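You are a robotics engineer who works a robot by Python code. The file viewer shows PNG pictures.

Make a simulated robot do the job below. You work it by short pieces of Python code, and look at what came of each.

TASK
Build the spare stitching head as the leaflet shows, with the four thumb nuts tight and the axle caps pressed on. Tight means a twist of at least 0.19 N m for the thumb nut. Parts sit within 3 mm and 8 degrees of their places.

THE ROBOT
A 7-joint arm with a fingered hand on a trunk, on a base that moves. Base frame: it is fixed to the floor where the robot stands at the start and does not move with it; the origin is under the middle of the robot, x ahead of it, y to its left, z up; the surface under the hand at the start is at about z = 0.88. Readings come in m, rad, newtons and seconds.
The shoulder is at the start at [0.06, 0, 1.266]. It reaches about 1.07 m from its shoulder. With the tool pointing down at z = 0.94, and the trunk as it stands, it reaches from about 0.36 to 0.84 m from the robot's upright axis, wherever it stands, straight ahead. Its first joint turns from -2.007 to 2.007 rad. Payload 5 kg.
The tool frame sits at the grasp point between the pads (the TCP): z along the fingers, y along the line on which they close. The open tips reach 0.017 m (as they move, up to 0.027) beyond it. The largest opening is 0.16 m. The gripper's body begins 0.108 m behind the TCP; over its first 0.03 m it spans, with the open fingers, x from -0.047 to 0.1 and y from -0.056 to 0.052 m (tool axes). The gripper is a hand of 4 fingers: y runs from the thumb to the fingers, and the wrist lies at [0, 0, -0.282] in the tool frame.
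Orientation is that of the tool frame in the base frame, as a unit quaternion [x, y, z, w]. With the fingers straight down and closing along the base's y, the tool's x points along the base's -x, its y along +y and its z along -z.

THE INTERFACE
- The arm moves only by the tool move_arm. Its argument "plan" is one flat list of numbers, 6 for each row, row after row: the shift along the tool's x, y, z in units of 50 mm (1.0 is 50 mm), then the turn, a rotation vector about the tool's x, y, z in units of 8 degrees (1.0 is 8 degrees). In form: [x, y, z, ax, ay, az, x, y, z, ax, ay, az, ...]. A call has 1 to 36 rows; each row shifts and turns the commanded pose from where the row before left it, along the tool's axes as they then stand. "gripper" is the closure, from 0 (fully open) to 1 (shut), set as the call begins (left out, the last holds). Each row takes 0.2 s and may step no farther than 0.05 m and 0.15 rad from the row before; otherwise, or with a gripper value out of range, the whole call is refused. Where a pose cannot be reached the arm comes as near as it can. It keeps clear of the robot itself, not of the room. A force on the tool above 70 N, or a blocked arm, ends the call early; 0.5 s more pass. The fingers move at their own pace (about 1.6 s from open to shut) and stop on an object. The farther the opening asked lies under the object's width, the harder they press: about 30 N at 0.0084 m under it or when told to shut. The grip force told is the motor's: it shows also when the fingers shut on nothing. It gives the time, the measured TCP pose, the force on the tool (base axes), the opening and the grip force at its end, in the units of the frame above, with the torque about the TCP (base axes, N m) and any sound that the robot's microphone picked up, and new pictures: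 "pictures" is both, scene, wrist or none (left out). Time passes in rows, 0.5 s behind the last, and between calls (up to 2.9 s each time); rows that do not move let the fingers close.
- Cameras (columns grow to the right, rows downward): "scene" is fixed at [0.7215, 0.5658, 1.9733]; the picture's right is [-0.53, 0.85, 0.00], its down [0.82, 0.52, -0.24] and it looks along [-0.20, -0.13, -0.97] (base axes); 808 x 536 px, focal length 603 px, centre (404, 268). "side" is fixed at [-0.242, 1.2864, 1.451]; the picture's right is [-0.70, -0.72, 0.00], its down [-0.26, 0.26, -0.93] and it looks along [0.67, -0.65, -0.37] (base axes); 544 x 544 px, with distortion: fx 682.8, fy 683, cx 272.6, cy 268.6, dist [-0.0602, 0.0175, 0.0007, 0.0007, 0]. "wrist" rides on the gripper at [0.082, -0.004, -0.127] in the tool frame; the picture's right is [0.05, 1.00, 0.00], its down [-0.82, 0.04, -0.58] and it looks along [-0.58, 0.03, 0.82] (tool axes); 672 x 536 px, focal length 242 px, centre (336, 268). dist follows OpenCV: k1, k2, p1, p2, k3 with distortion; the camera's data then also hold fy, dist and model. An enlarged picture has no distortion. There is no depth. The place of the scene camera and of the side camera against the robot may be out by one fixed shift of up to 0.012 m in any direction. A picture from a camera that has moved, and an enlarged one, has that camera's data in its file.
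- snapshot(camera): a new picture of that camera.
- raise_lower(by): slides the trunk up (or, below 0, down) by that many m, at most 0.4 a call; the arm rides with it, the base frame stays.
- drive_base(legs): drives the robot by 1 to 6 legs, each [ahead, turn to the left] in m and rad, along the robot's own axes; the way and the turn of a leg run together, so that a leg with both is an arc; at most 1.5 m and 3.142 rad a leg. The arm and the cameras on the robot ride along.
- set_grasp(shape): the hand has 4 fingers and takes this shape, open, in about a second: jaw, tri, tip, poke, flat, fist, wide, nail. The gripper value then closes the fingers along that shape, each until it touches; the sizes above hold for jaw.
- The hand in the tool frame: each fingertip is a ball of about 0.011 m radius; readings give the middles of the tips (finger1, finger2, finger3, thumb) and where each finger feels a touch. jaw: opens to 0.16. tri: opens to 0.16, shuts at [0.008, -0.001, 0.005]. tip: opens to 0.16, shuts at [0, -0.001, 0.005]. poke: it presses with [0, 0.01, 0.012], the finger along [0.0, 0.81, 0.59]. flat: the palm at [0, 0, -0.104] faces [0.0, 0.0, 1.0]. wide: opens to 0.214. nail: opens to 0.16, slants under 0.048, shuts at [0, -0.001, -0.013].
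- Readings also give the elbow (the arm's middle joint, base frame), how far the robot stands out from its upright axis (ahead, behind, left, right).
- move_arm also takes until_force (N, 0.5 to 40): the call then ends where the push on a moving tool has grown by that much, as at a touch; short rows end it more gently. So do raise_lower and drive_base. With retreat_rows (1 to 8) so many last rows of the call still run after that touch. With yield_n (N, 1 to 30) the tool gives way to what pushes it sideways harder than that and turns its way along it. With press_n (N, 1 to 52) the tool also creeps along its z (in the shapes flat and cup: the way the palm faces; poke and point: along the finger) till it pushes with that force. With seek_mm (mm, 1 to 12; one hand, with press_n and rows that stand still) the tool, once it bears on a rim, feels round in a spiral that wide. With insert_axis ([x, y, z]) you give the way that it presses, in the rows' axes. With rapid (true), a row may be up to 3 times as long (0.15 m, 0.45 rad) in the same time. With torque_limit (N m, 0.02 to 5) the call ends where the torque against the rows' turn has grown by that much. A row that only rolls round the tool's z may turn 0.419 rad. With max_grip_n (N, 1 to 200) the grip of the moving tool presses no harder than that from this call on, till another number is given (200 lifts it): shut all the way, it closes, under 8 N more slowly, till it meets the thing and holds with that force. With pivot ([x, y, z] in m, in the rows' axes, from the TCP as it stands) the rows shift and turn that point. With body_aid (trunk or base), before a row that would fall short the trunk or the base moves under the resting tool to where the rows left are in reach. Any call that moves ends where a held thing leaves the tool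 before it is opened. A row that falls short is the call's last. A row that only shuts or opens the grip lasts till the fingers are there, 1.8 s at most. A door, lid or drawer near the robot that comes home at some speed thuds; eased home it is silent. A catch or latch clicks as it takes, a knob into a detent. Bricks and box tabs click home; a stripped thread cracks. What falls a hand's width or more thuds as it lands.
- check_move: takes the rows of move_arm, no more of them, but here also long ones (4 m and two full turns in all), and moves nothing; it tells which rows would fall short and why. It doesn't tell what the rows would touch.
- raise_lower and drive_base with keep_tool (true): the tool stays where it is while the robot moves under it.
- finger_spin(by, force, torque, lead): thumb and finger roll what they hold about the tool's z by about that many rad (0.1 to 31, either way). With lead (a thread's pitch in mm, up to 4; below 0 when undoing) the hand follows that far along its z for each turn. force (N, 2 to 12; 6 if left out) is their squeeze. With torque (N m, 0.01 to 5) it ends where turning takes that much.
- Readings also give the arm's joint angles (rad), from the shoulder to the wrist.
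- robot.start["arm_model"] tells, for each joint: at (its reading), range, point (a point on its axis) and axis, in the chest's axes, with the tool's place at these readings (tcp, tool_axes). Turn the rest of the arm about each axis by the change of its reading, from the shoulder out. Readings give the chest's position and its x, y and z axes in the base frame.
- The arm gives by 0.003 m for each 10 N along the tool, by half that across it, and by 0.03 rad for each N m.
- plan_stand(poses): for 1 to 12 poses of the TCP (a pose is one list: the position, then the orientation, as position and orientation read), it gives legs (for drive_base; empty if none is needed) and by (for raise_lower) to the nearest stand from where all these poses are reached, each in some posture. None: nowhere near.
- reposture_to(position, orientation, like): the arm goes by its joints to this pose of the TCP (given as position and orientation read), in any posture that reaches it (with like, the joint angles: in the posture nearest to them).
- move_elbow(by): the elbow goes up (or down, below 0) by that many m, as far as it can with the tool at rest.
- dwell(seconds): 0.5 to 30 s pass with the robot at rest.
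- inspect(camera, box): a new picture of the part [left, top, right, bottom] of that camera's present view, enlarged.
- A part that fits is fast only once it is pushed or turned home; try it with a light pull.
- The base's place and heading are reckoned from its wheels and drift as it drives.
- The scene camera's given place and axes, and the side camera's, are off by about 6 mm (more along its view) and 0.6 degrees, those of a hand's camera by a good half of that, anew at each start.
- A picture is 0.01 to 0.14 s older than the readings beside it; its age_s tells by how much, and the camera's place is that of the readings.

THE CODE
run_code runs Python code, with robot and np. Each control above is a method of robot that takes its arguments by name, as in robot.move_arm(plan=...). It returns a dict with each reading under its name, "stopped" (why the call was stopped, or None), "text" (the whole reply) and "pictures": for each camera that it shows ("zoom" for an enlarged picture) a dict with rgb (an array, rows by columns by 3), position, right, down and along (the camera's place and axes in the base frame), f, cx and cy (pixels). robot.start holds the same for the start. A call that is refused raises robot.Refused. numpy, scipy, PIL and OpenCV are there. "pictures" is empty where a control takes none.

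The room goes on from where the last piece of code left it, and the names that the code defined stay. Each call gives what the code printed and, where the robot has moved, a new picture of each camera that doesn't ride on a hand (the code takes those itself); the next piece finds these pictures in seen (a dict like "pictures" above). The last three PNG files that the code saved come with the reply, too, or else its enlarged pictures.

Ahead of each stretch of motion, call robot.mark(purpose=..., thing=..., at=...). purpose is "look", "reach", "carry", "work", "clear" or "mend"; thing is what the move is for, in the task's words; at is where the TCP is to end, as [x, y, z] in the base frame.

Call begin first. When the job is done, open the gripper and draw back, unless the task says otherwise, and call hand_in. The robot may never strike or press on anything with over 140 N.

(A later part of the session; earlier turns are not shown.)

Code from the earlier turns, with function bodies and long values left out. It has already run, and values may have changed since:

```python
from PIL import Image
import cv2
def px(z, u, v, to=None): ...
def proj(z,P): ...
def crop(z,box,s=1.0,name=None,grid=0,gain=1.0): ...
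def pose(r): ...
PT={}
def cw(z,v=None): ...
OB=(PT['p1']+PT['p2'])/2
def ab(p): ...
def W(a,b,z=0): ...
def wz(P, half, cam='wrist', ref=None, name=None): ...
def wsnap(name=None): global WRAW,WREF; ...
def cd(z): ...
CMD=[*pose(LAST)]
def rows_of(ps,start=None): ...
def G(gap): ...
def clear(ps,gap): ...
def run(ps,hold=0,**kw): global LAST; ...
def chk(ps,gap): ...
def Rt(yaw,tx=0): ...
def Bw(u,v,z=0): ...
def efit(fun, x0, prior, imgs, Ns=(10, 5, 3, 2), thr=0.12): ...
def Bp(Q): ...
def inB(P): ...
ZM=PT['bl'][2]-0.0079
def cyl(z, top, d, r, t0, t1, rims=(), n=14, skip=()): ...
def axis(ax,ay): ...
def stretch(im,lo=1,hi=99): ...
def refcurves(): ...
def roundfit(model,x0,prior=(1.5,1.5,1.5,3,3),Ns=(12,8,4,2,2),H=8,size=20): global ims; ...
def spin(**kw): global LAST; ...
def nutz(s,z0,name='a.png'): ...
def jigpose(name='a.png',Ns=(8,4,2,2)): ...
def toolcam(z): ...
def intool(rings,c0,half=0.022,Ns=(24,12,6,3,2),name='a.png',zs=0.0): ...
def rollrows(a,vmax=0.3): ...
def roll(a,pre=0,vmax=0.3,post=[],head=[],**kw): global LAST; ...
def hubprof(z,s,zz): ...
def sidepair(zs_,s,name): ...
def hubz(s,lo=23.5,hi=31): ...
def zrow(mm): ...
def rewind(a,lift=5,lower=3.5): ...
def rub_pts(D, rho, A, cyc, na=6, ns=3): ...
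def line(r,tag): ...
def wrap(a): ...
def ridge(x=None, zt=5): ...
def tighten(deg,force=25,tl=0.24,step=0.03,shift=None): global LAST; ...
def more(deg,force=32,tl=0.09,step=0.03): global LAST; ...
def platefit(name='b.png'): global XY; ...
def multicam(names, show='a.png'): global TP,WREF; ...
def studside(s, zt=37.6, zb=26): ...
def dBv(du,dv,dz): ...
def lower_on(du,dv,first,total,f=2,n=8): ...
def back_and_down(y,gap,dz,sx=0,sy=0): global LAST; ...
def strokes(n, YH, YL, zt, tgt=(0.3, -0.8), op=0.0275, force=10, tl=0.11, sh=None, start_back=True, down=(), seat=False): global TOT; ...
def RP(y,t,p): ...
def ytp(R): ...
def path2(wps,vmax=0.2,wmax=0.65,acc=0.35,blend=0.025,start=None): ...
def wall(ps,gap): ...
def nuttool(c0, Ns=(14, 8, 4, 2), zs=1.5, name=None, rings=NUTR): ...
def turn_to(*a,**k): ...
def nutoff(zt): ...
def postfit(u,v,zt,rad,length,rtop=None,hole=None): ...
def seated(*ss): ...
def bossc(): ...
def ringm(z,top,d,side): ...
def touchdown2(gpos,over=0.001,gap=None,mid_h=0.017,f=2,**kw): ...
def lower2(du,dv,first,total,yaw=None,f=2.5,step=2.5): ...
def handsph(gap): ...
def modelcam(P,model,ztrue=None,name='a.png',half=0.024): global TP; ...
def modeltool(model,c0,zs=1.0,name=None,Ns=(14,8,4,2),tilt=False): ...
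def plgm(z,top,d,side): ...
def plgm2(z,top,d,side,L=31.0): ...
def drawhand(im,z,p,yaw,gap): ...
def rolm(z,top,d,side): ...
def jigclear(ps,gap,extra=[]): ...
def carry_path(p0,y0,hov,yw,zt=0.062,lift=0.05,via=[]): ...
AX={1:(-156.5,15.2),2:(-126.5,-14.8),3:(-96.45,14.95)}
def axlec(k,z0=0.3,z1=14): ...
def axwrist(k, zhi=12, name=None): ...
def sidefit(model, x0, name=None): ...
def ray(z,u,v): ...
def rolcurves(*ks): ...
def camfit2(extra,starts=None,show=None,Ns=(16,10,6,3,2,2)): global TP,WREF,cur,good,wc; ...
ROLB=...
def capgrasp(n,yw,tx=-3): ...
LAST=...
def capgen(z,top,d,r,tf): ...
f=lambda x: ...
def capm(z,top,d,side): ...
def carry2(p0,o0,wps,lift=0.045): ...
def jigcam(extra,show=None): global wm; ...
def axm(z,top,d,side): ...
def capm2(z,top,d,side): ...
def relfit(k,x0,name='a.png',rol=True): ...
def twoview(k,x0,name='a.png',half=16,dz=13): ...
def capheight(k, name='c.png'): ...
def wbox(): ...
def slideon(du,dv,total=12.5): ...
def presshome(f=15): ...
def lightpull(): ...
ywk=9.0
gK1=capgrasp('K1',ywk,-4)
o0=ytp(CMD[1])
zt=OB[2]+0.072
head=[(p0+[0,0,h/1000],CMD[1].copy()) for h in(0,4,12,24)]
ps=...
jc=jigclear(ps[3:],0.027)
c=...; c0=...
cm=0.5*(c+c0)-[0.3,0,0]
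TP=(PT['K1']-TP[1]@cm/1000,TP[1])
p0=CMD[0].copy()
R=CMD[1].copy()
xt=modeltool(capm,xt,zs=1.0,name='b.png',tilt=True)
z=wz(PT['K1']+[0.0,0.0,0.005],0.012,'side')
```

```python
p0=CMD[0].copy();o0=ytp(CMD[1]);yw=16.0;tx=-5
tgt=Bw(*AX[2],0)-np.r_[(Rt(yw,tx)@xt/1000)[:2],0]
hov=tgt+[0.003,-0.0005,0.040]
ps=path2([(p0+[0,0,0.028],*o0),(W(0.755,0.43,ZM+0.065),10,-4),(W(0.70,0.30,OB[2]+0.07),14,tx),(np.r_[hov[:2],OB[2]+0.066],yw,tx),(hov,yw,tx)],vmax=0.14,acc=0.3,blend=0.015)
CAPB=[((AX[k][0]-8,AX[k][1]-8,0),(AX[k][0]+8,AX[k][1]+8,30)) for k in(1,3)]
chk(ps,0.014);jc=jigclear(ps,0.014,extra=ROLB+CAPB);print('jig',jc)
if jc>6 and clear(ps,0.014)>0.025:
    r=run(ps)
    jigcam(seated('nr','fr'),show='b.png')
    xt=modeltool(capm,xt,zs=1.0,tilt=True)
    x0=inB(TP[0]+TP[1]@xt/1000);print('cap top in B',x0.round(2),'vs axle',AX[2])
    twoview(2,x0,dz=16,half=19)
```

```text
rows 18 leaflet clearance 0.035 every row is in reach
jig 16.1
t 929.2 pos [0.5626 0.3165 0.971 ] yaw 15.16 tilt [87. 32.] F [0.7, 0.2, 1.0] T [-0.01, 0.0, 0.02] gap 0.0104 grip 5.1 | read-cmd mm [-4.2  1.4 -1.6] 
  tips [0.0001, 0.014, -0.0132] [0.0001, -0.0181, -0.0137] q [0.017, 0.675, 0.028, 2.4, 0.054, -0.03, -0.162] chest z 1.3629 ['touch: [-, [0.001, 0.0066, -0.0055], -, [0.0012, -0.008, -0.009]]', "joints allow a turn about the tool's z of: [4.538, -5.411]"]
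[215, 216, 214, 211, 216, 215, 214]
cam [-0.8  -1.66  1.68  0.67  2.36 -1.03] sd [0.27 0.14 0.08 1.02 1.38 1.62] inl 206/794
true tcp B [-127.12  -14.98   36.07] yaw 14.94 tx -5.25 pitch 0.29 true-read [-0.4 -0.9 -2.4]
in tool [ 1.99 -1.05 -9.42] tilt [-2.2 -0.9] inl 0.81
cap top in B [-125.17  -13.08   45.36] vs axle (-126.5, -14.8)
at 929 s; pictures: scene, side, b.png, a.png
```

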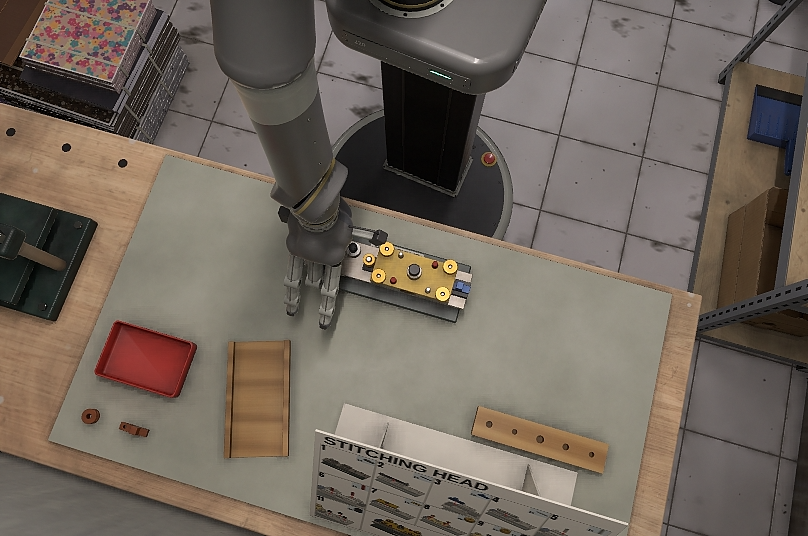

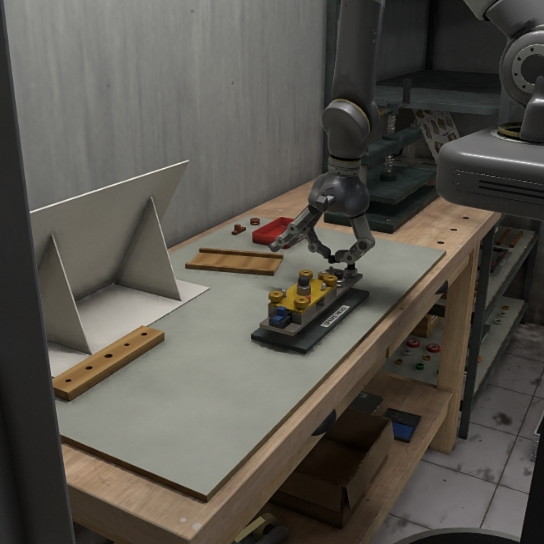

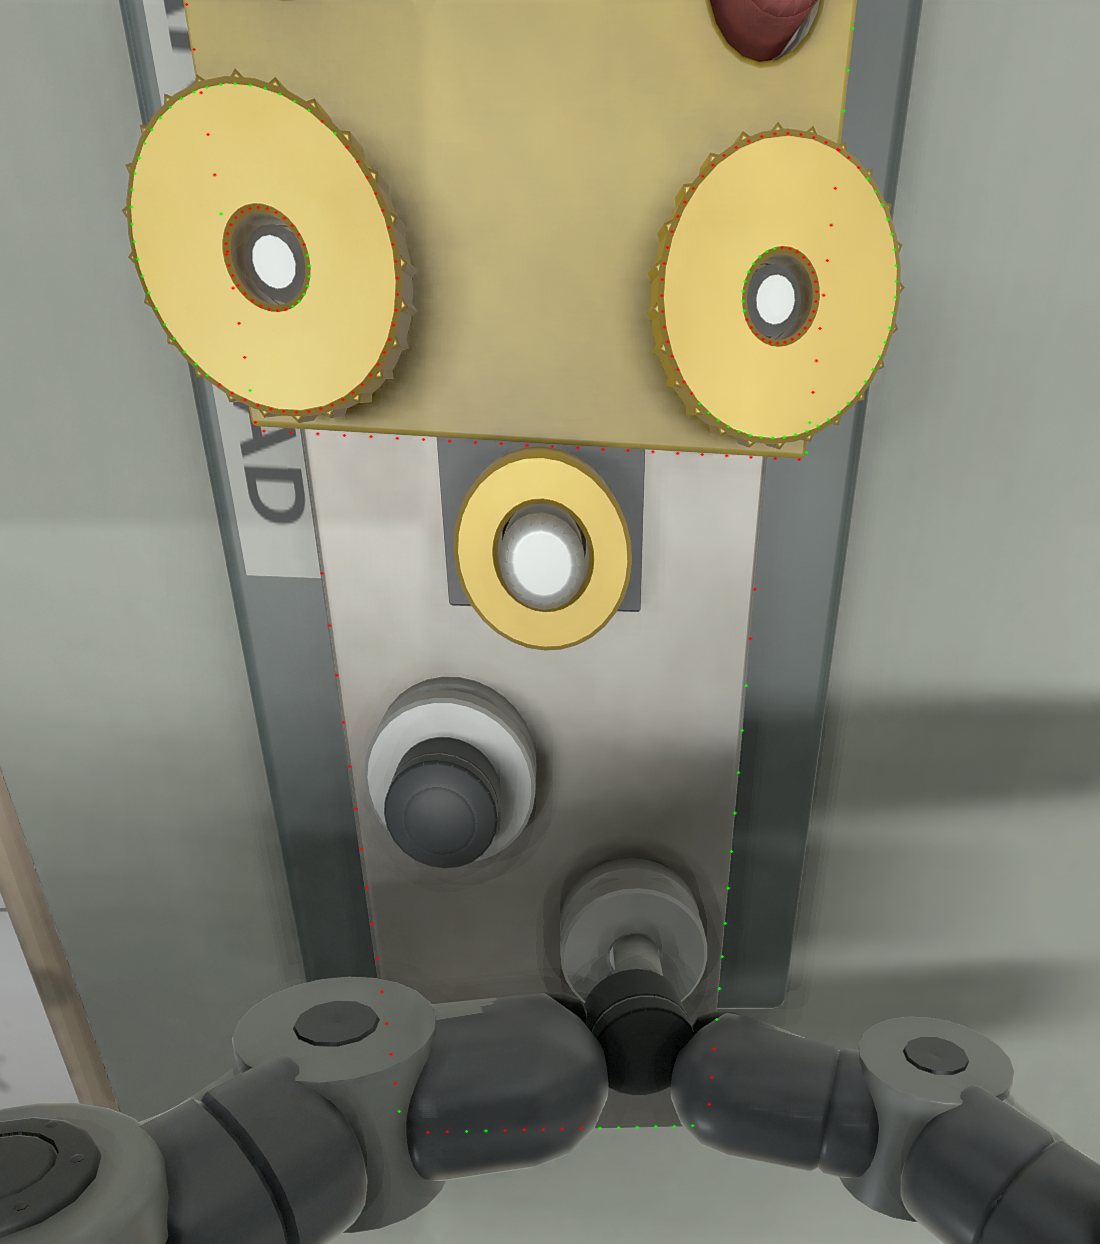

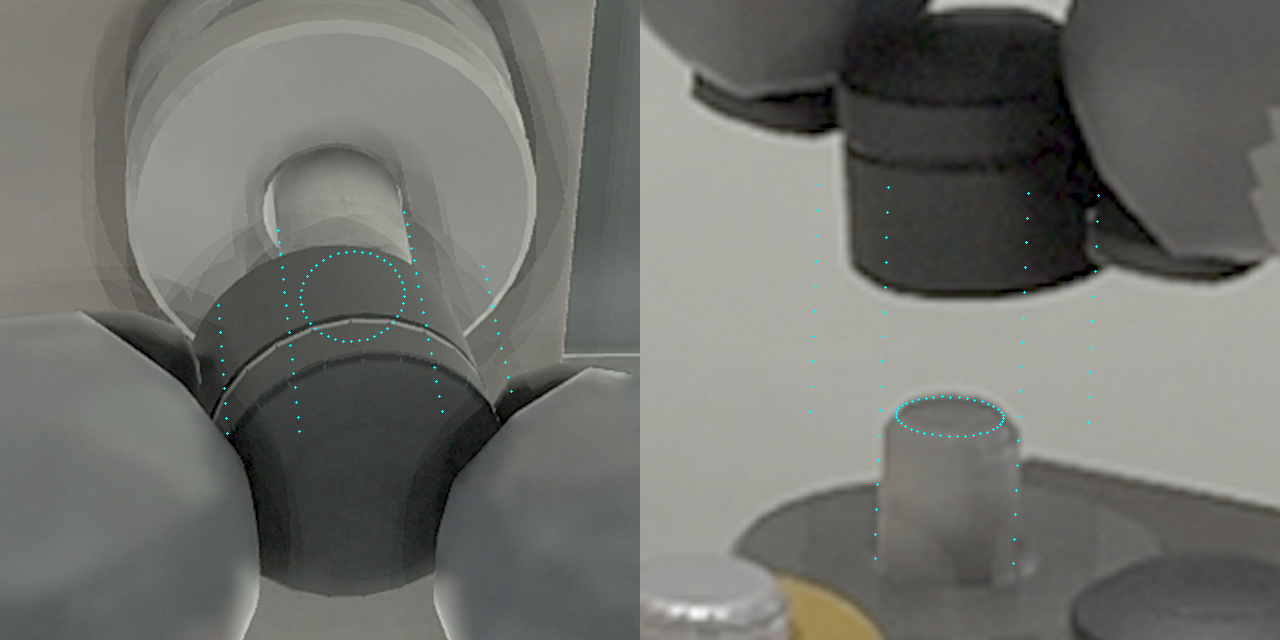

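```python
def capm3(z,top,d,side):
    if side: return [cyl(z,top,d,8.0,2,12,[],10)[i] for i in(0,1)]+cyl(z,top,d,0,0,0,[(12.55,7.9,'near'),(4.9,8.0,'nearm'),(1.2,7.95,'nearm')])
    return cyl(z,top,d,8.0,6,12,[(1.35,7.95,'farm'),(12.6,7.95,'near'),(4.8,8.0,'nearm'),(1.3,7.9,'nearm')],5)
def capboth(k,x0,t0=(0,0),name='a.png'):
    P=Bp(x0[:3])-[0,0,0.008]
    ims={0:cw(wz(P,0.022),'now'),1:cd(wz(P,0.012,'side'))}
    for j in ims: ims[j]=dict(ims[j],rgb=(255*(ims[j]['rgb']/255.)**0.6).astype(np.uint8))
    # x: middle of the cap (u,v,z), tilt, and a free up-down shift in the side picture
    def f(x):
        d=axis(x[3],x[4]);top=Bp(x[:3])-d*0.007
        return [(j,c+([0,x[5]] if j else 0)) for j in(0,1) for c in capm3(ims[j],top,d,j)]
    res=[efit(f,np.r_[x0[:3]-[0,0,7],tu,tv,s],(1,1,1,5,5,4),ims,Ns=(6,4,2,2),thr=0.03) for tu in(-3,0,3) for tv in(0,3,6) for s in(-3,-6)]
    res.sort(key=lambda t:-t[2].mean())
    for x,sd,g in res[:4]:
        print(x.round(2),'inl %.2f'%g.mean(),'mouth-axle',(inB(Bp(x[:3])+axis(x[3],x[4])*0.0058)-np.r_[AX[k],23.2]).round(2),'axis in B',(inB(Bp(x[:3])+axis(x[3],x[4])*0.0573)-x[:3]).round(1))
    x,sd,g=res[0];o=[];cu=f(x)
    for j,z in ims.items():
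        c=proj(z,P);h=13/1000*z['f']/((P-z['position'])@z['along'])
        zz=crop(z,[c[0]-h,c[1]-h,c[0]+h,c[1]+h],330/h);im=zz['rgb'].copy();i=0
        for kk,uv in cu:
            if kk==j:
                for m,q in enumerate(uv):
                    q=px(z,*q,zz);cv2.circle(im,(int(q[0]),int(q[1])),1,(0,255,0) if g[i+m] else (255,0,0),-1)
            i+=len(uv)
        o.append(im[:640,:640])
    Image.fromarray(np.hstack(o)).save(name);return x
xc=capboth(2,x0)
```

```text
[-126.01  -13.18   37.58    0.45    6.32   -4.84] inl 0.83 mouth-axle [0.54 2.25 8.62] axis in B [  0.4   6.3 -57. ]
[-125.98  -13.18   37.62    0.48    6.14   -4.8 ] inl 0.83 mouth-axle [0.57 2.24 8.65] axis in B [  0.5   6.1 -57. ]
[-126.01  -13.18   37.57    0.51    6.13   -4.91] inl 0.83 mouth-axle [0.54 2.24 8.61] axis in B [  0.5   6.1 -57. ]
[-125.99  -13.18   37.61    0.51    6.18   -4.79] inl 0.82 mouth-axle [0.56 2.24 8.64] axis in B [  0.5   6.1 -57. ]
at 929 s; pictures: a.png
```

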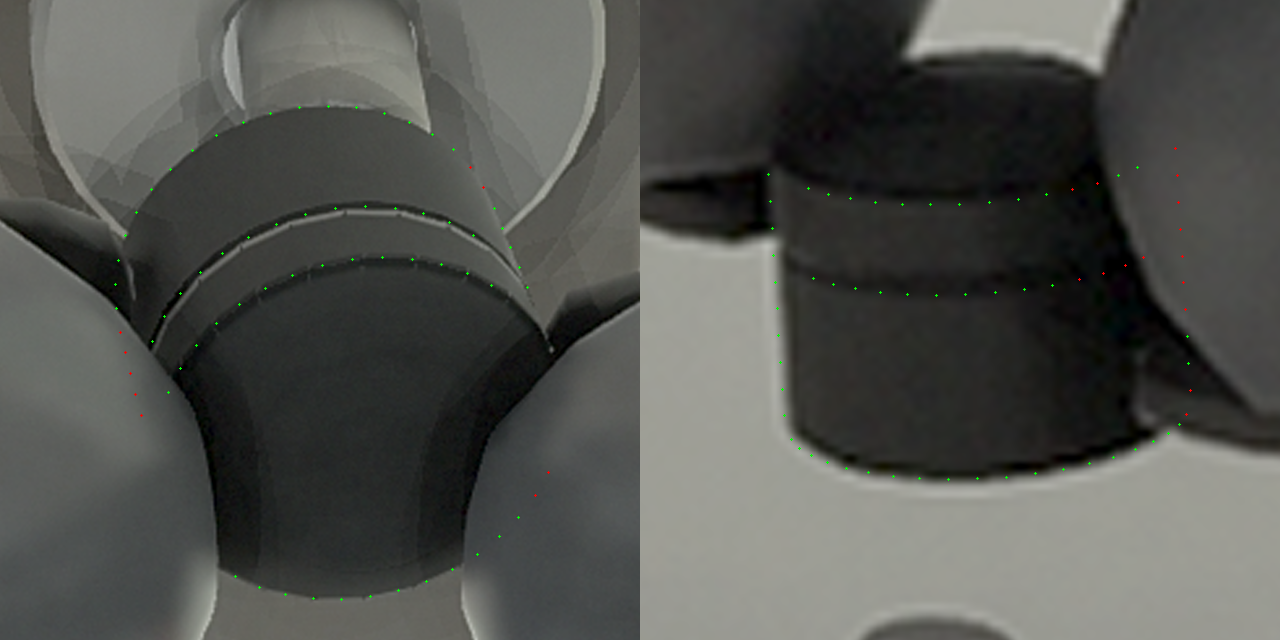

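```python
mouth=Bp(xc[:3])+axis(xc[3],xc[4])*0.0058
m=TP[1].T@(mouth-TP[0]);print('mouth in tool',m*1000)
p0=CMD[0].copy();y,t,pp=ytp(CMD[1]);M0=p0+CMD[1]@m
ps=[]
for s,h in((0.2,0.1),(0.5,0.3),(0.8,0.55),(1,0.8),(1,1)):
    R=RP(y,t-5*s,pp);ps.append((M0+dBv(-0.8*s,-2.1*s,-6.5*h)-R@m,R))
chk(ps,0.012)
fin=(ps[-1][0]-[0,0,0.012],ps[-1][1]);print('jig at the end',jigclear([fin],0.012,extra=CAPB),robot.check_move(plan=rows_of(ps+[fin]))['text'][:60])
r=run(ps)
jigcam(seated('nr','fr'))
xt=modeltool(capm,xt,zs=1.0,tilt=True)
x0=inB(TP[0]+TP[1]@xt/1000);print('cap top in B',x0.round(2),'vs axle',AX[2])
xc=capboth(2,x0,name='b.png');twoview(2,x0,dz=13)
```

```text
mouth in tool [ 1.1263 -2.8143  4.0136]
rows 5 leaflet clearance 0.192 every row is in reach
jig at the end 4.4 every row is in reach
fingertips at the last pose, as now be
t 930.4 pos [0.5648 0.316  0.9647] yaw 15.04 tilt [172.  51.] F [0.6, -0.4, -0.7] T [0.0, -0.01, -0.01] gap 0.0104 grip 5.4 | read-cmd mm [-3.9  1.2 -1.5] 
  tips [0.0001, 0.014, -0.0132] [0.0001, -0.0181, -0.0137] q [0.054, 0.696, 0.054, 2.452, 0.084, -0.211, -0.117] chest z 1.3628 ['touch: [-, [0.0009, 0.0069, -0.0043], -, [0.0011, -0.0083, -0.0096]]', "joints allow a turn about the tool's z of: [4.363, -5.236]"]
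[240, 207, 187, 243, 233, 218, 236]
cam [ 1.1  -0.68  0.35 -2.07 -6.1   0.4 ] sd [0.21 0.16 0.1  1.31 1.25 1.31] inl 229/794
true tcp B [-127.13  -17.57   30.75] yaw 15.36 tx -10.54 pitch 0.46 true-read [-0.1  0.2 -1.4]
in tool [ 1.38 -0.49 -8.73] tilt [-0.7  0.3] inl 0.79
cap top in B [-125.82  -15.49   39.25] vs axle (-126.5, -14.8)
[-126.16  -15.66   31.87    0.62    0.68   -3.59] inl 0.74 mouth-axle [ 0.4  -0.79  2.87] axis in B [  0.6   0.7 -57.3]
[-126.2   -15.67   31.8     0.66    0.65   -3.68] inl 0.74 mouth-axle [ 0.36 -0.8   2.8 ] axis in B [  0.7   0.7 -57.3]
[-126.2   -15.67   31.8     0.62    0.59   -3.73] inl 0.74 mouth-axle [ 0.36 -0.81  2.81] axis in B [  0.6   0.6 -57.3]
[-126.2   -15.67   31.8     0.6     0.69   -3.73] inl 0.74 mouth-axle [ 0.36 -0.8   2.8 ] axis in B [  0.6   0.7 -57.3]
at 930 s; pictures: scene, side, b.png, a.png
```

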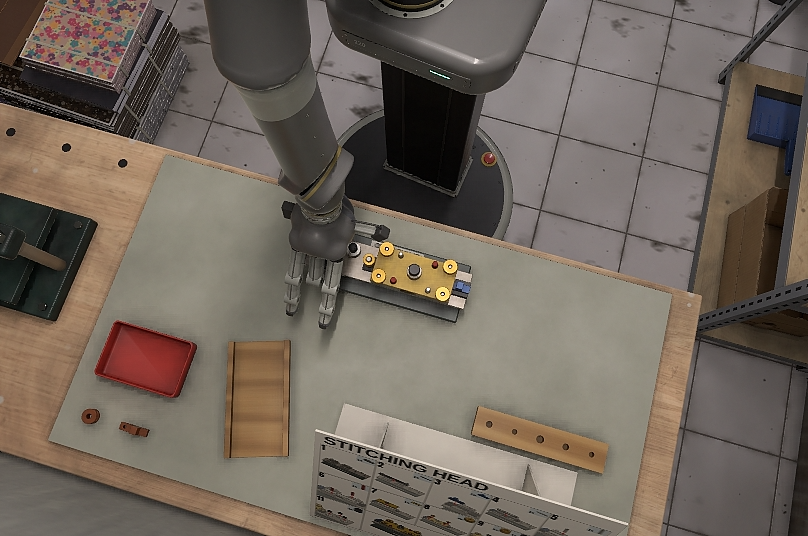

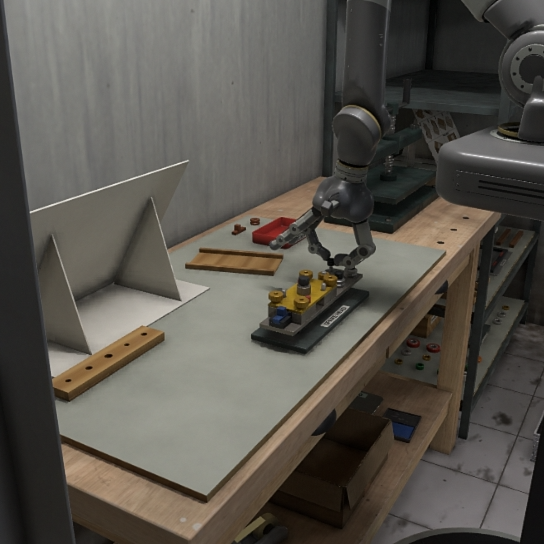

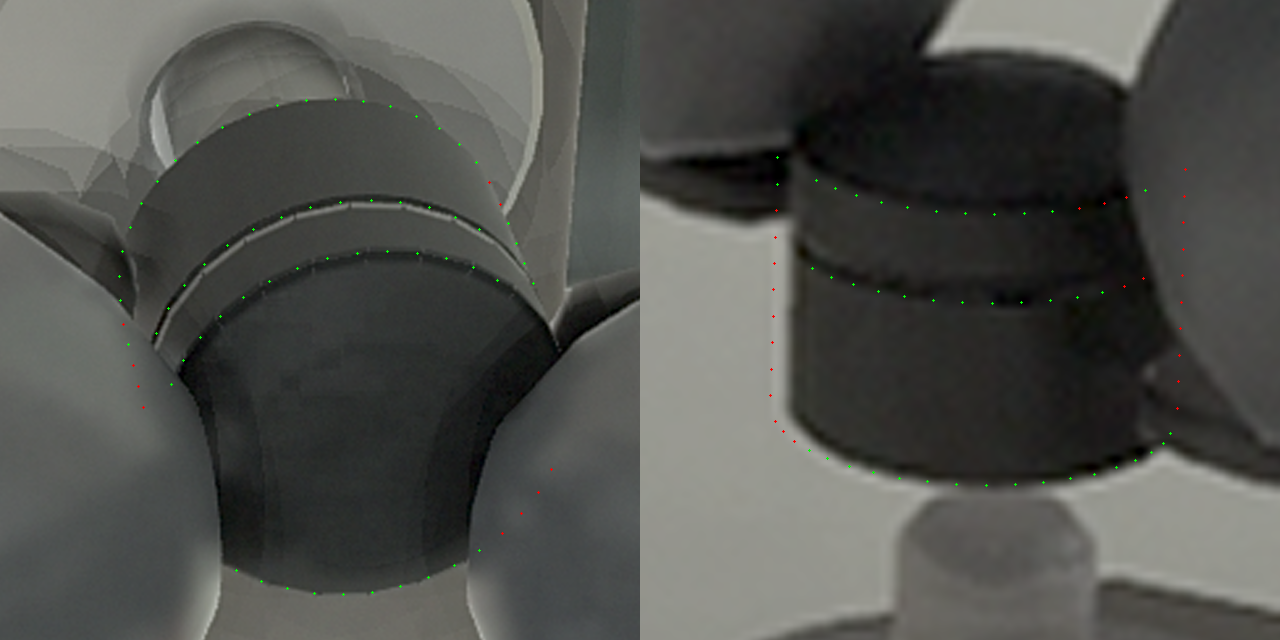

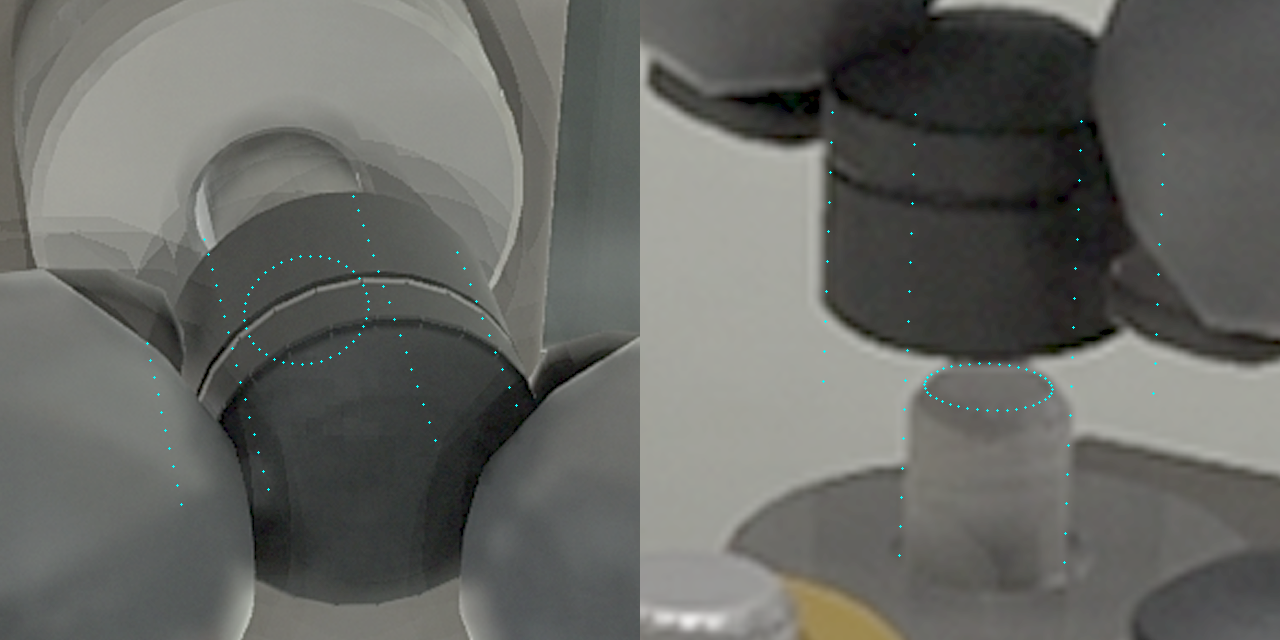

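```python
d=slideon(-0.15,0.35,total=14)
capheight(2,'a.png')
xt=modeltool(capm,xt,zs=1.5,tilt=True,name='b.png')
```

```text
t 933.2 pos [0.5648 0.3143 0.9546] yaw 15.04 tilt [172.  51.] F [-0.4, -0.6, 1.8] T [0.01, 0.02, 0.01] gap 0.0080 grip 5.0 | read-cmd mm [-3.6 -0.2  2.4] 
  tips [-0.0003, 0.0137, -0.0116] [0.0001, -0.0167, -0.0141] q [0.058, 0.728, 0.054, 2.443, 0.087, -0.237, -0.113] chest z 1.3628 ['touch: [-, [0.0016, 0.0075, -0.0035], -, [0.0028, -0.0085, -0.0016]]', "joints allow a turn about the tool's z of: [4.363, -5.236]", "stopped in row 11: the force on the tool changed by as much as was asked; the commanded pose now lies on the row's line, as far along as the tool got"]
STOPPED: stopped in row 11: the force on the tool changed by as much as was asked; the commanded pose now lies on the row's line, as far along as the tool got
down 10.1
in tool [ 1.95 -0.11 -7.49] tilt [-0.3  1. ] inl 0.81
at 933 s; pictures: scene, side, a.png, b.png
```

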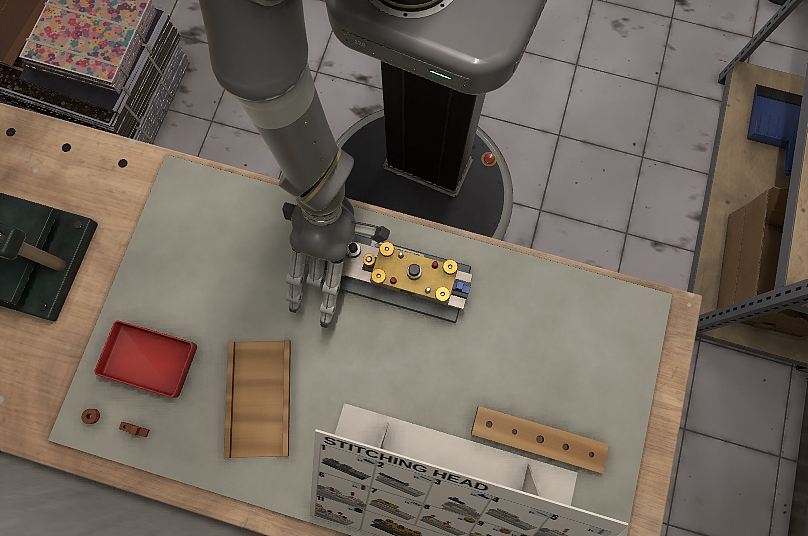

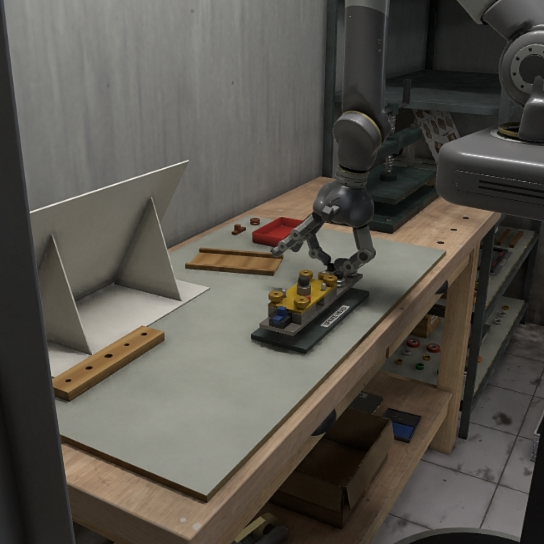

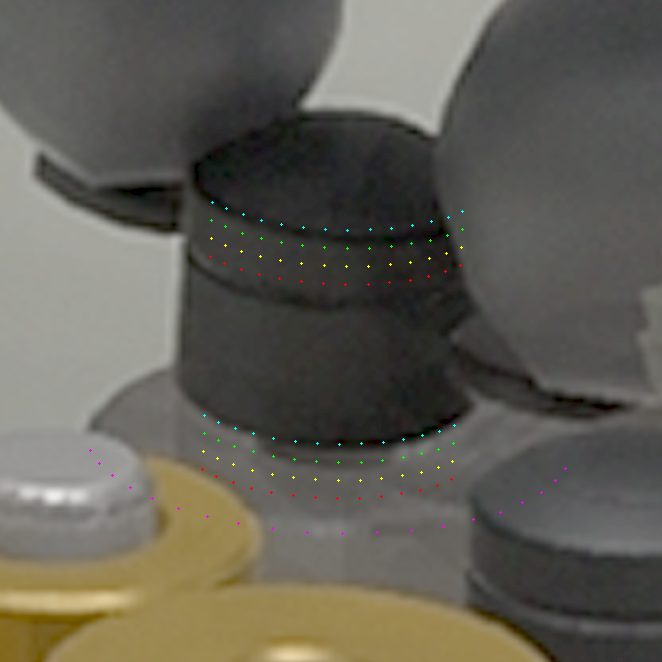

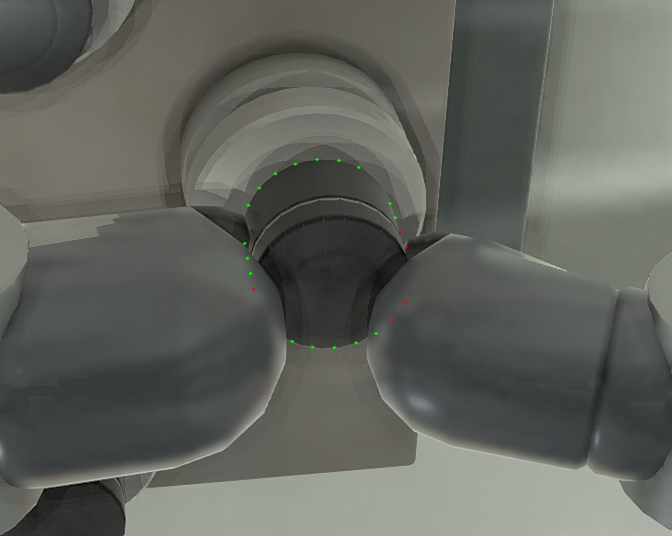

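```python
robot.mark(purpose='work',thing='third axle cap',at=[float(x) for x in CMD[0]-[0,0,0.002]])
r=presshome()
capheight(2,'a.png')
xt=modeltool(capm,xt,zs=1.5,tilt=True,name='b.png')
```

```text
t 935.3 pos [0.5642 0.3158 0.9526] yaw 15.04 tilt [172.  51.] F [-2.2, -0.9, 16.2] T [-0.01, 0.05, -0.02] gap 0.0080 grip 20.6 | read-cmd mm [-0.6  1.5 -2. ] 
  tips [0.0002, 0.0141, -0.0129] [0.0001, -0.0167, -0.0141] q [0.059, 0.735, 0.056, 2.44, 0.086, -0.243, -0.112] chest z 1.363 ['mean force: [-1.72, -1.57, 14.76]', 'touch: [-, [0.0019, 0.007, -0.0034], -, [0.0029, -0.0082, -0.0018]]', "joints allow a turn about the tool's z of: [4.363, -5.236]", 'heard: snap']
STOPPED: None
in tool [ 1.6   0.2  -7.63] tilt [0.4 0.1] inl 0.83
at 935 s; pictures: scene, side, a.png, b.png
```

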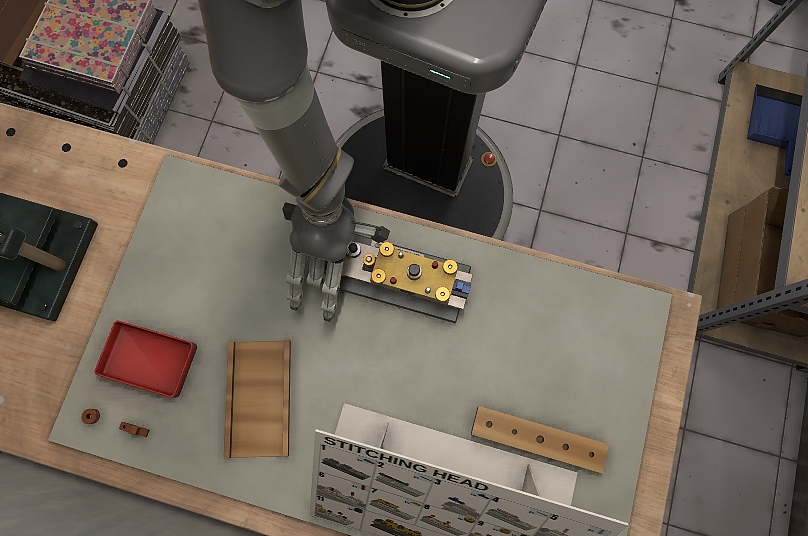

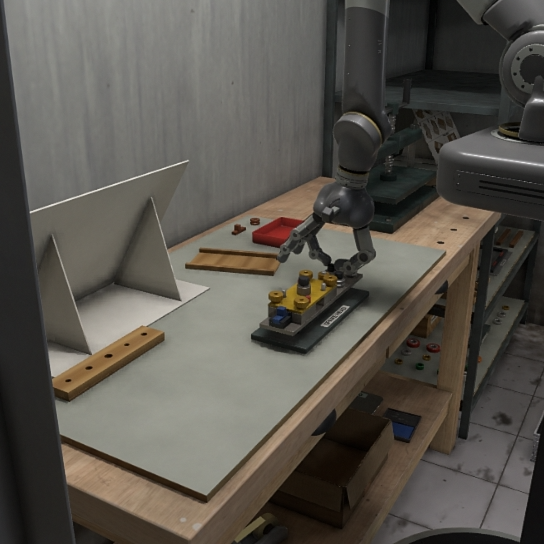

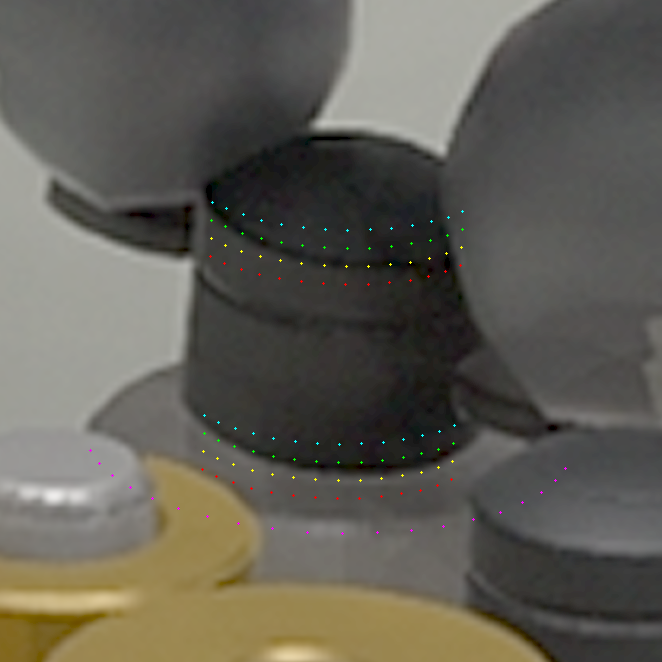

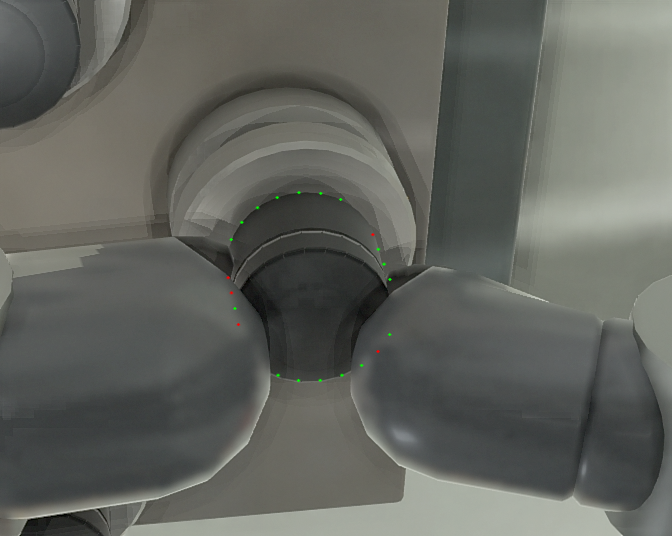

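```python
r=lightpull();capheight(2,'a.png')
```

```text
t 936.6 pos [0.5649 0.3151 0.9543] yaw 15.11 tilt [169.  51.] F [-1.0, -0.6, -5.1] T [-0.04, 0.05, 0.04] gap 0.0062 grip 10.3 | read-cmd mm [ 0.7 -0.7 -5.8] 
  tips [0.0007, 0.0123, -0.0124] [-0.0001, -0.0177, -0.013] q [0.058, 0.728, 0.054, 2.442, 0.086, -0.236, -0.113] chest z 1.3639 ['mean force: [-0.42, -0.69, -5.37]', 'touch: [-, [0.0022, 0.0068, -0.0028], -, [0.0029, -0.0091, -0.001]]', "joints allow a turn about the tool's z of: [4.363, -5.236]"]
at 937 s; pictures: scene, side, a.png
```

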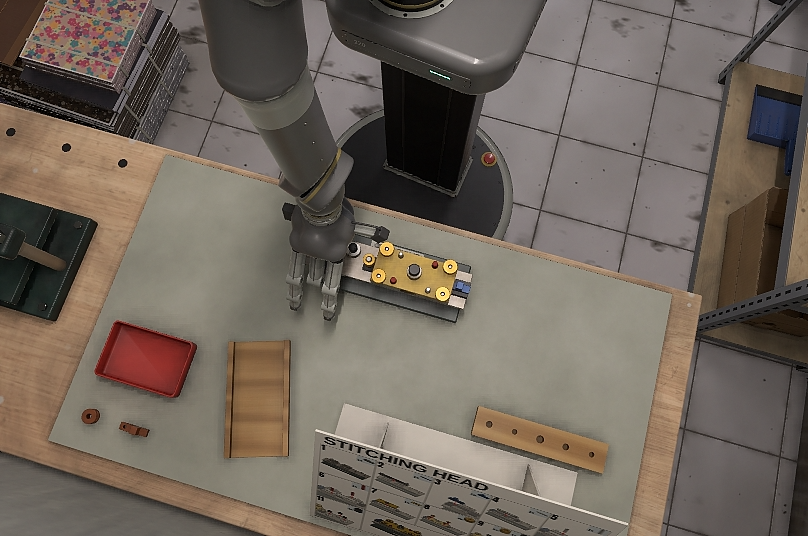

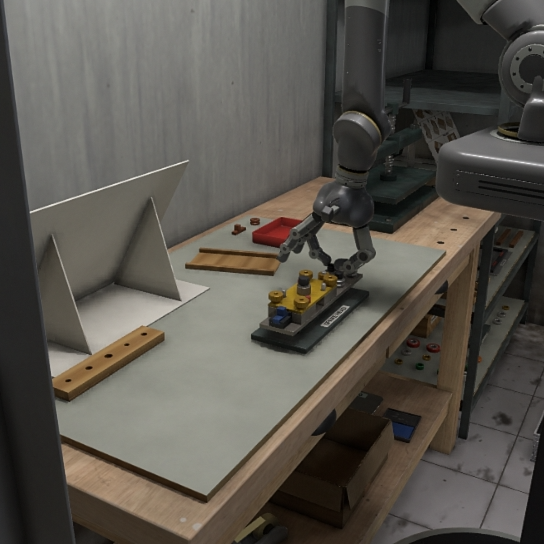

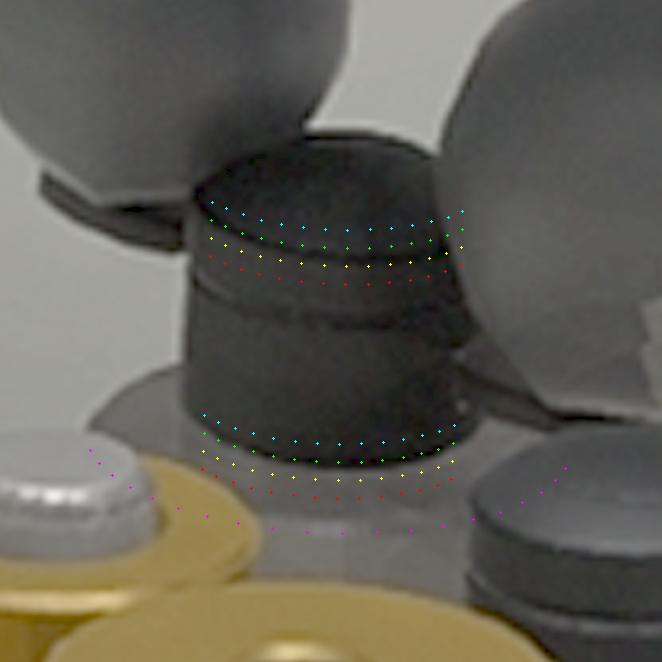

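```python
p0=pose(LAST)[0].copy();CMD[0]=p0.copy();o0=ytp(CMD[1])
fin=W(0.66,0.03,OB[2]+0.17)
head=[(p0+[0,0,h/1000],CMD[1].copy()) for h in(0,4,12,26,44)]
ps=path2([(p0+[0,0,0.09],o0[0],-6),(fin,o0[0],0)],start=head[-1],blend=0.03,acc=0.4)
t=robot.check_move(plan=rows_of(head+ps))['text'].split('\n')[0];print(t)
if t.startswith('every'):
    robot.mark(purpose='clear',thing='stitching head',at=[float(x) for x in fin])
    r=run(head,gripper=G(0.027),max_grip_n=10)
    if not r['stopped']: r=run(ps,gripper=0.0)
    z=wz(Bw(-28,0,15),0.17,'scene');Image.fromarray(stretch(z['rgb'])).resize((1616,1072),Image.LANCZOS).save('a.png')
    z=wz(Bw(-28,0,15),0.125,'side');Image.fromarray(stretch(z['rgb'])).resize((1088,1088),Image.LANCZOS).save('b.png')
    Image.fromarray(np.hstack([capheight(k,None)[:640,:640] for k in(1,2,3)])).save('c.png')
```

```text
every row is in reach
t 939.5 pos [0.5652 0.3156 1.0007] yaw 15.21 tilt [176.  53.] F [0.5, -0.3, 0.2] T [0.02, -0.04, -0.01] gap 0.0264 grip 0.1 | read-cmd mm [0.3 0.5 2.4] 
  tips [-0.0004, 0.0242, -0.0116] [0.0002, -0.0273, -0.0143] q [0.058, 0.576, 0.059, 2.487, 0.056, -0.117, -0.138] chest z 1.3639 ["joints allow a turn about the tool's z of: [4.363, -5.411]"]
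t 941.6 pos [0.6256 0.2001 1.104 ] yaw 15.37 tilt [ 7. 10.] F [0.5, 0.4, -0.3] T [-0.06, 0.02, 0.01] gap 0.1582 grip 0.2 | read-cmd mm [-3.5 -1.6  1.4] 
  tips [0.0004, 0.0908, 0.0061] [-0.0003, -0.093, 0.0044] q [0.319, 0.407, 0.045, 2.196, -0.175, 0.62, -0.555] chest z 1.3639 ["joints allow a turn about the tool's z of: [5.411, -3.142]"]
at 942 s; pictures: scene, side, a.png, b.png, c.png
```

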